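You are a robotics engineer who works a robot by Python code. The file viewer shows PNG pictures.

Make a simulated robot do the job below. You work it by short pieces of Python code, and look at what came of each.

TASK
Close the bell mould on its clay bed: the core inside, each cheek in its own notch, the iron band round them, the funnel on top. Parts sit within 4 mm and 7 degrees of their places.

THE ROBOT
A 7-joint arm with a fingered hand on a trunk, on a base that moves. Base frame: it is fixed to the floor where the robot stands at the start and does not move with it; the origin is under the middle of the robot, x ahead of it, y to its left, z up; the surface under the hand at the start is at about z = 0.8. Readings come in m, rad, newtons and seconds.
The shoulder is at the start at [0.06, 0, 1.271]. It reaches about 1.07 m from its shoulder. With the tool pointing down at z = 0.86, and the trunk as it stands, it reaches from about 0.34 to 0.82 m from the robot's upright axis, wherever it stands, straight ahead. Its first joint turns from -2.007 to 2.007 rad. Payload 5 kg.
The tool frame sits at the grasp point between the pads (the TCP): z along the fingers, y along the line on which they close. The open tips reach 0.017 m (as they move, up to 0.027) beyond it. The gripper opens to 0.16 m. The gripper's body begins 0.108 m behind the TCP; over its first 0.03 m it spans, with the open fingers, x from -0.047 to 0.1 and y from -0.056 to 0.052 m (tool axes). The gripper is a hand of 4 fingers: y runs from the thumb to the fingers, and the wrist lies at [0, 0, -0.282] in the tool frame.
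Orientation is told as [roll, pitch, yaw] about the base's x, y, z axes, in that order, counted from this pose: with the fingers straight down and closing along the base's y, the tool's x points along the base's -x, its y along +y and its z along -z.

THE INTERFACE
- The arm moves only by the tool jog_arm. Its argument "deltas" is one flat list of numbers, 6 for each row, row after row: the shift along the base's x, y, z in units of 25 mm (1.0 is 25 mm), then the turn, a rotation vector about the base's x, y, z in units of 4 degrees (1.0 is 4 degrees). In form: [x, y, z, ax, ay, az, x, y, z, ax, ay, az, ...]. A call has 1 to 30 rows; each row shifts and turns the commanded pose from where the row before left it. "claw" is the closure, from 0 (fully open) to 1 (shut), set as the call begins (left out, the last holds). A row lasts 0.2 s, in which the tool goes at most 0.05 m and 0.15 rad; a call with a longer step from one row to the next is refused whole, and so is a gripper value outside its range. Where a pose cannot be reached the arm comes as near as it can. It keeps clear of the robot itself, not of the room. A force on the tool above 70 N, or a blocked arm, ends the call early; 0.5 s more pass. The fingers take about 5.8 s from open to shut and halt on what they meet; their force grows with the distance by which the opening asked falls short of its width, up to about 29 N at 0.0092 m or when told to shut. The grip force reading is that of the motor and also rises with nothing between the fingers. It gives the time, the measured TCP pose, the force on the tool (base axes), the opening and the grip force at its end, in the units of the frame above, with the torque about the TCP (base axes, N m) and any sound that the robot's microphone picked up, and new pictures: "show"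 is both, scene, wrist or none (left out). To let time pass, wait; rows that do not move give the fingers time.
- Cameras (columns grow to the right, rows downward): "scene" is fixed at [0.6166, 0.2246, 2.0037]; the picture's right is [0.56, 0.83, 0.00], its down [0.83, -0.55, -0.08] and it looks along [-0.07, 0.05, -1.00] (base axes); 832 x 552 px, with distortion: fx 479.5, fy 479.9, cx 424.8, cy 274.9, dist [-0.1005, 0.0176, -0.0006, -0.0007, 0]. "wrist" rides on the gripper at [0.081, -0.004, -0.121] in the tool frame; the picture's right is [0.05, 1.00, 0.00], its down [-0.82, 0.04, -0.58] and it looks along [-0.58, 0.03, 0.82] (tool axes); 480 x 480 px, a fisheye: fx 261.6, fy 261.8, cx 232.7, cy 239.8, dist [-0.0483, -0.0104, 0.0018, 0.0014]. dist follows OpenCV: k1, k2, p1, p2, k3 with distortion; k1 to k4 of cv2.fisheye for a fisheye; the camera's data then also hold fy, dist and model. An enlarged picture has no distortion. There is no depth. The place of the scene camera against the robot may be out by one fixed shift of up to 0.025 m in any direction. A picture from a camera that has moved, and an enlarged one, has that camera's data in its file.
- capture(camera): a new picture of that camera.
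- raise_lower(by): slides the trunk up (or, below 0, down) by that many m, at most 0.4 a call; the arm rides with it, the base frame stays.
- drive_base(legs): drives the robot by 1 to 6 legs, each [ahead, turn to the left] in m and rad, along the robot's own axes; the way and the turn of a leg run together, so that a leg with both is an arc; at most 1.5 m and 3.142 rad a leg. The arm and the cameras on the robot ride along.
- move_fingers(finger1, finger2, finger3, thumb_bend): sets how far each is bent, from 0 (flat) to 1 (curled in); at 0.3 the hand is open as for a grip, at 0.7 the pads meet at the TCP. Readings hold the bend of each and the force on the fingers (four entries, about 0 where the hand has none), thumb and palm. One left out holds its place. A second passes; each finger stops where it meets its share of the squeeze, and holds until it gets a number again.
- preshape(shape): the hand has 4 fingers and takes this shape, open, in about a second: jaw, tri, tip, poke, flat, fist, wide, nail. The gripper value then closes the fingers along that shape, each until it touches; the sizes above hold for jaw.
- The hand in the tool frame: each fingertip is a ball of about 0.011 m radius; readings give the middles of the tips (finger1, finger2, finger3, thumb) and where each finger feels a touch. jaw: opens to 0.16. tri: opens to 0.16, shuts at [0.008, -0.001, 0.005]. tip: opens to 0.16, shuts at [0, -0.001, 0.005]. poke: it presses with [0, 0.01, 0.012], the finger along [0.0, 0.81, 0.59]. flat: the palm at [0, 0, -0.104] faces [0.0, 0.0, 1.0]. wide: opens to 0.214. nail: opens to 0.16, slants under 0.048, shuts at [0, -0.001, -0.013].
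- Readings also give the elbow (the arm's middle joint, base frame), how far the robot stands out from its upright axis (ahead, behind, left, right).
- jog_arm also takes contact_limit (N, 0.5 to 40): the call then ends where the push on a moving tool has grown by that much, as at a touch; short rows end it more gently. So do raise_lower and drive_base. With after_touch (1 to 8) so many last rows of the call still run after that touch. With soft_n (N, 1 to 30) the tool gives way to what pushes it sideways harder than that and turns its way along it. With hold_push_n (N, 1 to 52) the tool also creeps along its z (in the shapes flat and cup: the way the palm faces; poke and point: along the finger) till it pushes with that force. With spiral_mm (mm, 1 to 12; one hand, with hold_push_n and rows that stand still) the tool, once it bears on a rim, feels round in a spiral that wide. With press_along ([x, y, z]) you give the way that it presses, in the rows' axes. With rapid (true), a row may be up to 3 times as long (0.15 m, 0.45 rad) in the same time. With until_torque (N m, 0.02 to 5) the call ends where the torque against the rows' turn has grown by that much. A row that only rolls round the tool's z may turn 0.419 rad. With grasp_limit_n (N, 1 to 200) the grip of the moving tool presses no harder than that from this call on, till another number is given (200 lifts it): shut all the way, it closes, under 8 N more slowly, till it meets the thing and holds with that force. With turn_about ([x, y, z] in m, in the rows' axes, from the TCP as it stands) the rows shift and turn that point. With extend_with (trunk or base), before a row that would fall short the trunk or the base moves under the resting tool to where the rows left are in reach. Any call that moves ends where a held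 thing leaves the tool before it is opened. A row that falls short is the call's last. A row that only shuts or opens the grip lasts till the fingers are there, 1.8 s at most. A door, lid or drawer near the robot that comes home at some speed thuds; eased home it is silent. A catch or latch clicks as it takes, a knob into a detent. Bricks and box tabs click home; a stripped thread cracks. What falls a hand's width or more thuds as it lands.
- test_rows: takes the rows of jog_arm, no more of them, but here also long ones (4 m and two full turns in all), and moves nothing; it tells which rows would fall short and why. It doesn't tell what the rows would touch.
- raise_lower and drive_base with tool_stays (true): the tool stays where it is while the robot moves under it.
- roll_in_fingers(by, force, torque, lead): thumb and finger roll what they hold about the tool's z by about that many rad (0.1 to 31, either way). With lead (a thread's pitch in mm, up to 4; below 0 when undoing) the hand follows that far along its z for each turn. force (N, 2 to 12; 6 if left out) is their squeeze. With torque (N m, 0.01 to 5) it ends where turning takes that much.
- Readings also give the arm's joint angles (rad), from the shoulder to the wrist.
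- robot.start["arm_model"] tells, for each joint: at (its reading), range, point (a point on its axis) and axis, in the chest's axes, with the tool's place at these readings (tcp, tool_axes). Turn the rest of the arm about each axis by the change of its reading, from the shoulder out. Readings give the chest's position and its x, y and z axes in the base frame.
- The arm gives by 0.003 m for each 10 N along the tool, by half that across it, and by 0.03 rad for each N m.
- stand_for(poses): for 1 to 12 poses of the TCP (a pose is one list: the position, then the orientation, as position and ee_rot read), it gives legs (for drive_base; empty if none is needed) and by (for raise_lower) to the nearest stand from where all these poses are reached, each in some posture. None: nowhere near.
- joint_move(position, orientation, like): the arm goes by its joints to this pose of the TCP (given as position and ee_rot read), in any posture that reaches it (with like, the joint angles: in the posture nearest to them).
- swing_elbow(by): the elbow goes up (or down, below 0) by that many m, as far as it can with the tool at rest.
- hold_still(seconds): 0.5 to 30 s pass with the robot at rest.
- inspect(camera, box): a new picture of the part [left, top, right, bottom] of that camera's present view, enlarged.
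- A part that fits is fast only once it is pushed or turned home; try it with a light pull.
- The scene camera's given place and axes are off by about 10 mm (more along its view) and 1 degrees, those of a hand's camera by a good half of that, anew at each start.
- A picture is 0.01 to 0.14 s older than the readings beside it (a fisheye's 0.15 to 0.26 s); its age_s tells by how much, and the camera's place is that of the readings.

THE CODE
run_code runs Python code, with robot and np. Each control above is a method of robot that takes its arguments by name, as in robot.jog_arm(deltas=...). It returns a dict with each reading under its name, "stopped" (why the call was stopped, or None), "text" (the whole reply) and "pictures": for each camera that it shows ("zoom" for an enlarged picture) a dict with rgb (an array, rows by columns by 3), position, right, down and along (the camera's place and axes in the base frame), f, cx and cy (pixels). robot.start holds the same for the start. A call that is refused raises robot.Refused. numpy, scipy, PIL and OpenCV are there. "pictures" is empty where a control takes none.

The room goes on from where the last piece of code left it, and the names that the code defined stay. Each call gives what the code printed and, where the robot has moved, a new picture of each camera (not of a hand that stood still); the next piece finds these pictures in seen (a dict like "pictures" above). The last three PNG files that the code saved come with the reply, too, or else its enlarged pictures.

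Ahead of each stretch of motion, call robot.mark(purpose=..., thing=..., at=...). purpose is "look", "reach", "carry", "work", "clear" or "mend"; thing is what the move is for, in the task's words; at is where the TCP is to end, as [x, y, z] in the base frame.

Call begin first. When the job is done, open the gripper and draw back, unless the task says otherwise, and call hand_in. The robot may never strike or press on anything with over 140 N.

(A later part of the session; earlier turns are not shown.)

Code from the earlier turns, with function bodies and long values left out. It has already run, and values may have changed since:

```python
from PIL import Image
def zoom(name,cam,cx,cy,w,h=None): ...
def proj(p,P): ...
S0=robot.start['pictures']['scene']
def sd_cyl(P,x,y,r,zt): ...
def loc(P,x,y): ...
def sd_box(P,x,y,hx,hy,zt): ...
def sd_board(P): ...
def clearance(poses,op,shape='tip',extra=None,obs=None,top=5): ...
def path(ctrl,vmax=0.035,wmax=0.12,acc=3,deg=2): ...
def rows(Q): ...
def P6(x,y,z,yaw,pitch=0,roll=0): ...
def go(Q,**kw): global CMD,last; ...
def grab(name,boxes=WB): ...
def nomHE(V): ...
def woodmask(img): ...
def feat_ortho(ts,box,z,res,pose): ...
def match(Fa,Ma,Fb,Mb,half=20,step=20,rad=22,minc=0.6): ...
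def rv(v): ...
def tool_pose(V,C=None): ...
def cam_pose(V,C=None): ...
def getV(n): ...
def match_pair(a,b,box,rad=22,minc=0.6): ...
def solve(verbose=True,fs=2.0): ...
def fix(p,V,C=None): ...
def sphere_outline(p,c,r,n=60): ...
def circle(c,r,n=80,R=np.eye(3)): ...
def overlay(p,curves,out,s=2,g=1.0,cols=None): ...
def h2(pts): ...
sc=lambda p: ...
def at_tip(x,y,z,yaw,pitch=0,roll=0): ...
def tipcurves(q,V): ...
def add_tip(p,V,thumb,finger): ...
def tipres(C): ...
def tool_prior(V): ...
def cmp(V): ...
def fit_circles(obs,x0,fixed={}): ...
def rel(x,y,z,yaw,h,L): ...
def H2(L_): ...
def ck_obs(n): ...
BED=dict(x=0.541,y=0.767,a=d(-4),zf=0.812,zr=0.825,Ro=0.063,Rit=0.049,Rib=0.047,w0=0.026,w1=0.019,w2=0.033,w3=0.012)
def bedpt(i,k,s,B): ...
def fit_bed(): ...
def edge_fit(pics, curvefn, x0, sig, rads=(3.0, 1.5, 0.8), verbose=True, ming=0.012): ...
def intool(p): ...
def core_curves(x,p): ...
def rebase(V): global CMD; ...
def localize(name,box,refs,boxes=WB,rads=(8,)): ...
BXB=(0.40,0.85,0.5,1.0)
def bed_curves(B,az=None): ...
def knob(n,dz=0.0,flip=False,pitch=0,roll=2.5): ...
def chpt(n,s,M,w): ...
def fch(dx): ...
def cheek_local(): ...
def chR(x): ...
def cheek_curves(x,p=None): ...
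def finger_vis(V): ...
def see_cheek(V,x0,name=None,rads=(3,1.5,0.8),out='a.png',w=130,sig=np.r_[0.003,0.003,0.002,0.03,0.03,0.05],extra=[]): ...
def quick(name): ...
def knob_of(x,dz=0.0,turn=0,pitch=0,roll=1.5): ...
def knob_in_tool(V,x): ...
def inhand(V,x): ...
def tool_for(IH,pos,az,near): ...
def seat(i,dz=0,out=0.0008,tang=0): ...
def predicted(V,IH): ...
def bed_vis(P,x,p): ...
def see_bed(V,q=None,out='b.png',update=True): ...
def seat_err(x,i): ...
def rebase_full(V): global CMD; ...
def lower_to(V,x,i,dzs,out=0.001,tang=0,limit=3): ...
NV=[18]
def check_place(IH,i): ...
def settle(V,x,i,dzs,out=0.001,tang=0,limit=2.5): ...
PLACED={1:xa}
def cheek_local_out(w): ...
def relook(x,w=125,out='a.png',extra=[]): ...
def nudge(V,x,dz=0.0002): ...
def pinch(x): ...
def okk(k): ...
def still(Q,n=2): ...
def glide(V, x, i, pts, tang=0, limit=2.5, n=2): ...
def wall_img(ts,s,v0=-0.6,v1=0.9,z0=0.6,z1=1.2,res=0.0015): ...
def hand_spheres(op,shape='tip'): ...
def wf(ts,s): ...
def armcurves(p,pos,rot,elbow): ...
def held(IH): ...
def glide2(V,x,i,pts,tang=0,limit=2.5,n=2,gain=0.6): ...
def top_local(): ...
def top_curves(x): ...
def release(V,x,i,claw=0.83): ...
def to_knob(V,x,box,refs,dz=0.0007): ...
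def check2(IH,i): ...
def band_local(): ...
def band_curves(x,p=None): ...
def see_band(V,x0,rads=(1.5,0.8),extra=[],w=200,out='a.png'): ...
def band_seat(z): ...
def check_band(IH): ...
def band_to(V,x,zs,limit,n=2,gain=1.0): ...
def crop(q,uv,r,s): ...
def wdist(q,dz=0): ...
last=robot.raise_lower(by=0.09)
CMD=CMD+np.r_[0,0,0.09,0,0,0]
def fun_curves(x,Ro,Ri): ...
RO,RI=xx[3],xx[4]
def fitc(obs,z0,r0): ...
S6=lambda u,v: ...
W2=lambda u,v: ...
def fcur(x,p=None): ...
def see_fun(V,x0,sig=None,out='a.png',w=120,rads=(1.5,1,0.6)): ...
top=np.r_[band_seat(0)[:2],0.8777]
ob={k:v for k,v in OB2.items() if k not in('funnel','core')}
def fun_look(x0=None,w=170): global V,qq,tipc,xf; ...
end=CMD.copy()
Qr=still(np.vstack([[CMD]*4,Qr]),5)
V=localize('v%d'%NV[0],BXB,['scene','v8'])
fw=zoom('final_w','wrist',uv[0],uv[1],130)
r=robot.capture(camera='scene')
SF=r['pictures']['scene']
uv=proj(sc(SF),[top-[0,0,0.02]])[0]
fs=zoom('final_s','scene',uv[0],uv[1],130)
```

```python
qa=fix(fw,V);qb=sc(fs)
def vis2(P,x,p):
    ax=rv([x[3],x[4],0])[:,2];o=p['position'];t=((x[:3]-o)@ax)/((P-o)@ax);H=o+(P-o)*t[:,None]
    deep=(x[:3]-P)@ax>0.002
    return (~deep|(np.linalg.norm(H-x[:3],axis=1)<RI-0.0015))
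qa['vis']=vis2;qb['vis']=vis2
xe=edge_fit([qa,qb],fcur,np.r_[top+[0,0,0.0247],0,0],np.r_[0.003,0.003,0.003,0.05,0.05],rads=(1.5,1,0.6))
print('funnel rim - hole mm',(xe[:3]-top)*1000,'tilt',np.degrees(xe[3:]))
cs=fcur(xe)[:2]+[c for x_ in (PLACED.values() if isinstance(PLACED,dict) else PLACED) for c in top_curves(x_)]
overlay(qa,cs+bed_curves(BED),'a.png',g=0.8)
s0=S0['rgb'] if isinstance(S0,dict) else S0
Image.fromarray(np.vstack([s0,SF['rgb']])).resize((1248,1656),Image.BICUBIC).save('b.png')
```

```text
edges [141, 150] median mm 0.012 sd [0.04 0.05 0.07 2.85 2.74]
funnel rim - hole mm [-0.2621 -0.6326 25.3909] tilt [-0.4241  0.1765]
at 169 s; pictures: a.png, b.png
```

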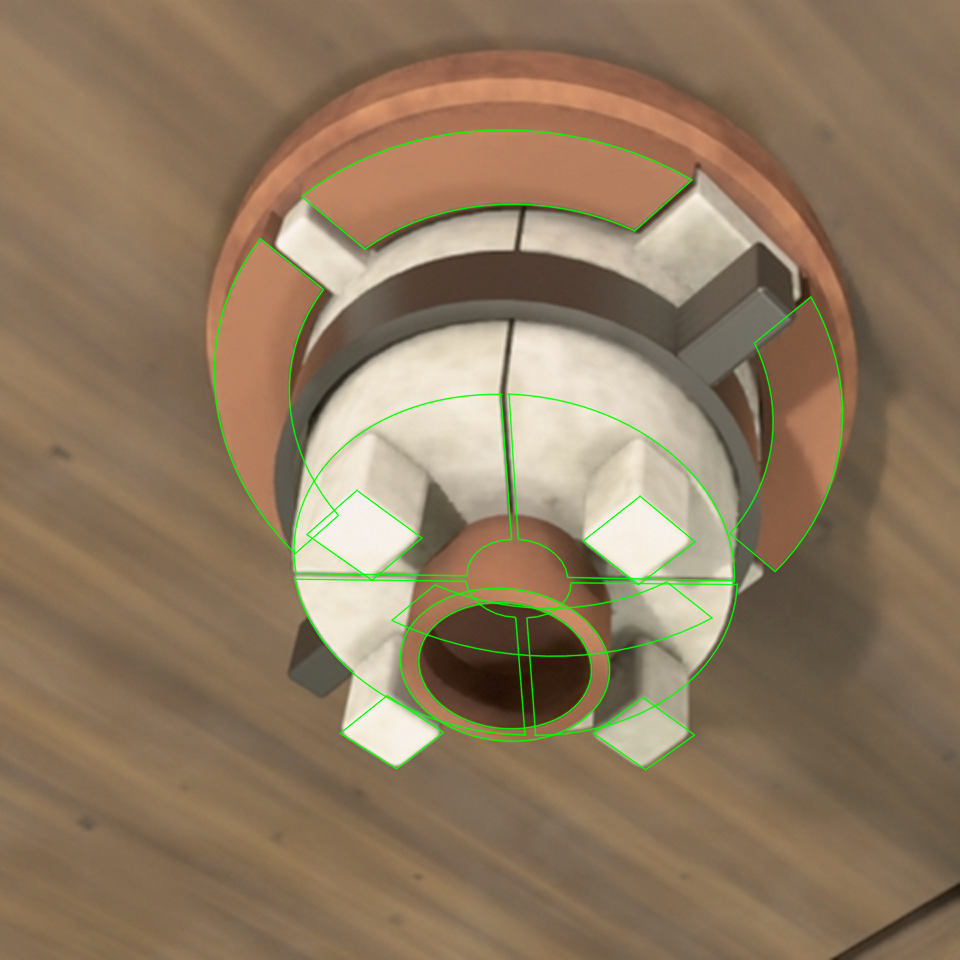

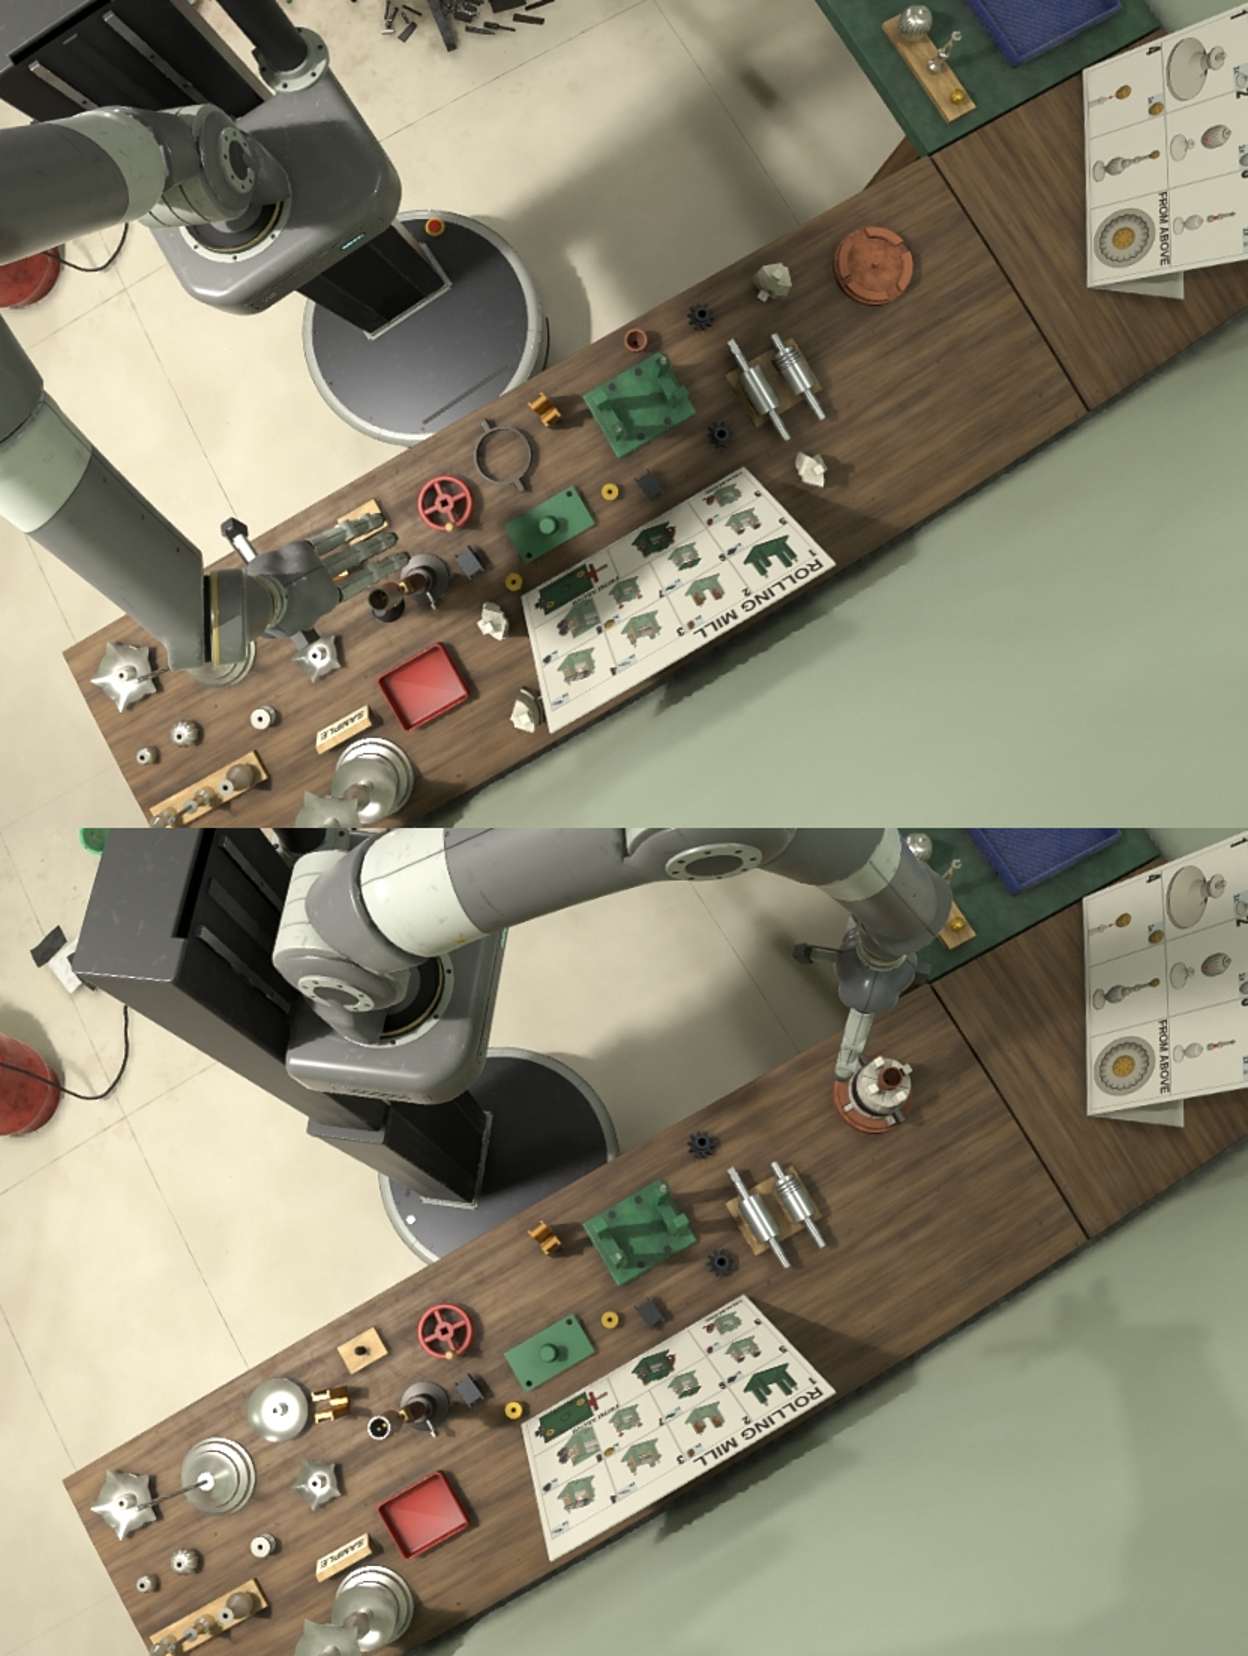

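Request:
hand_in()

```text
Handed in.
```

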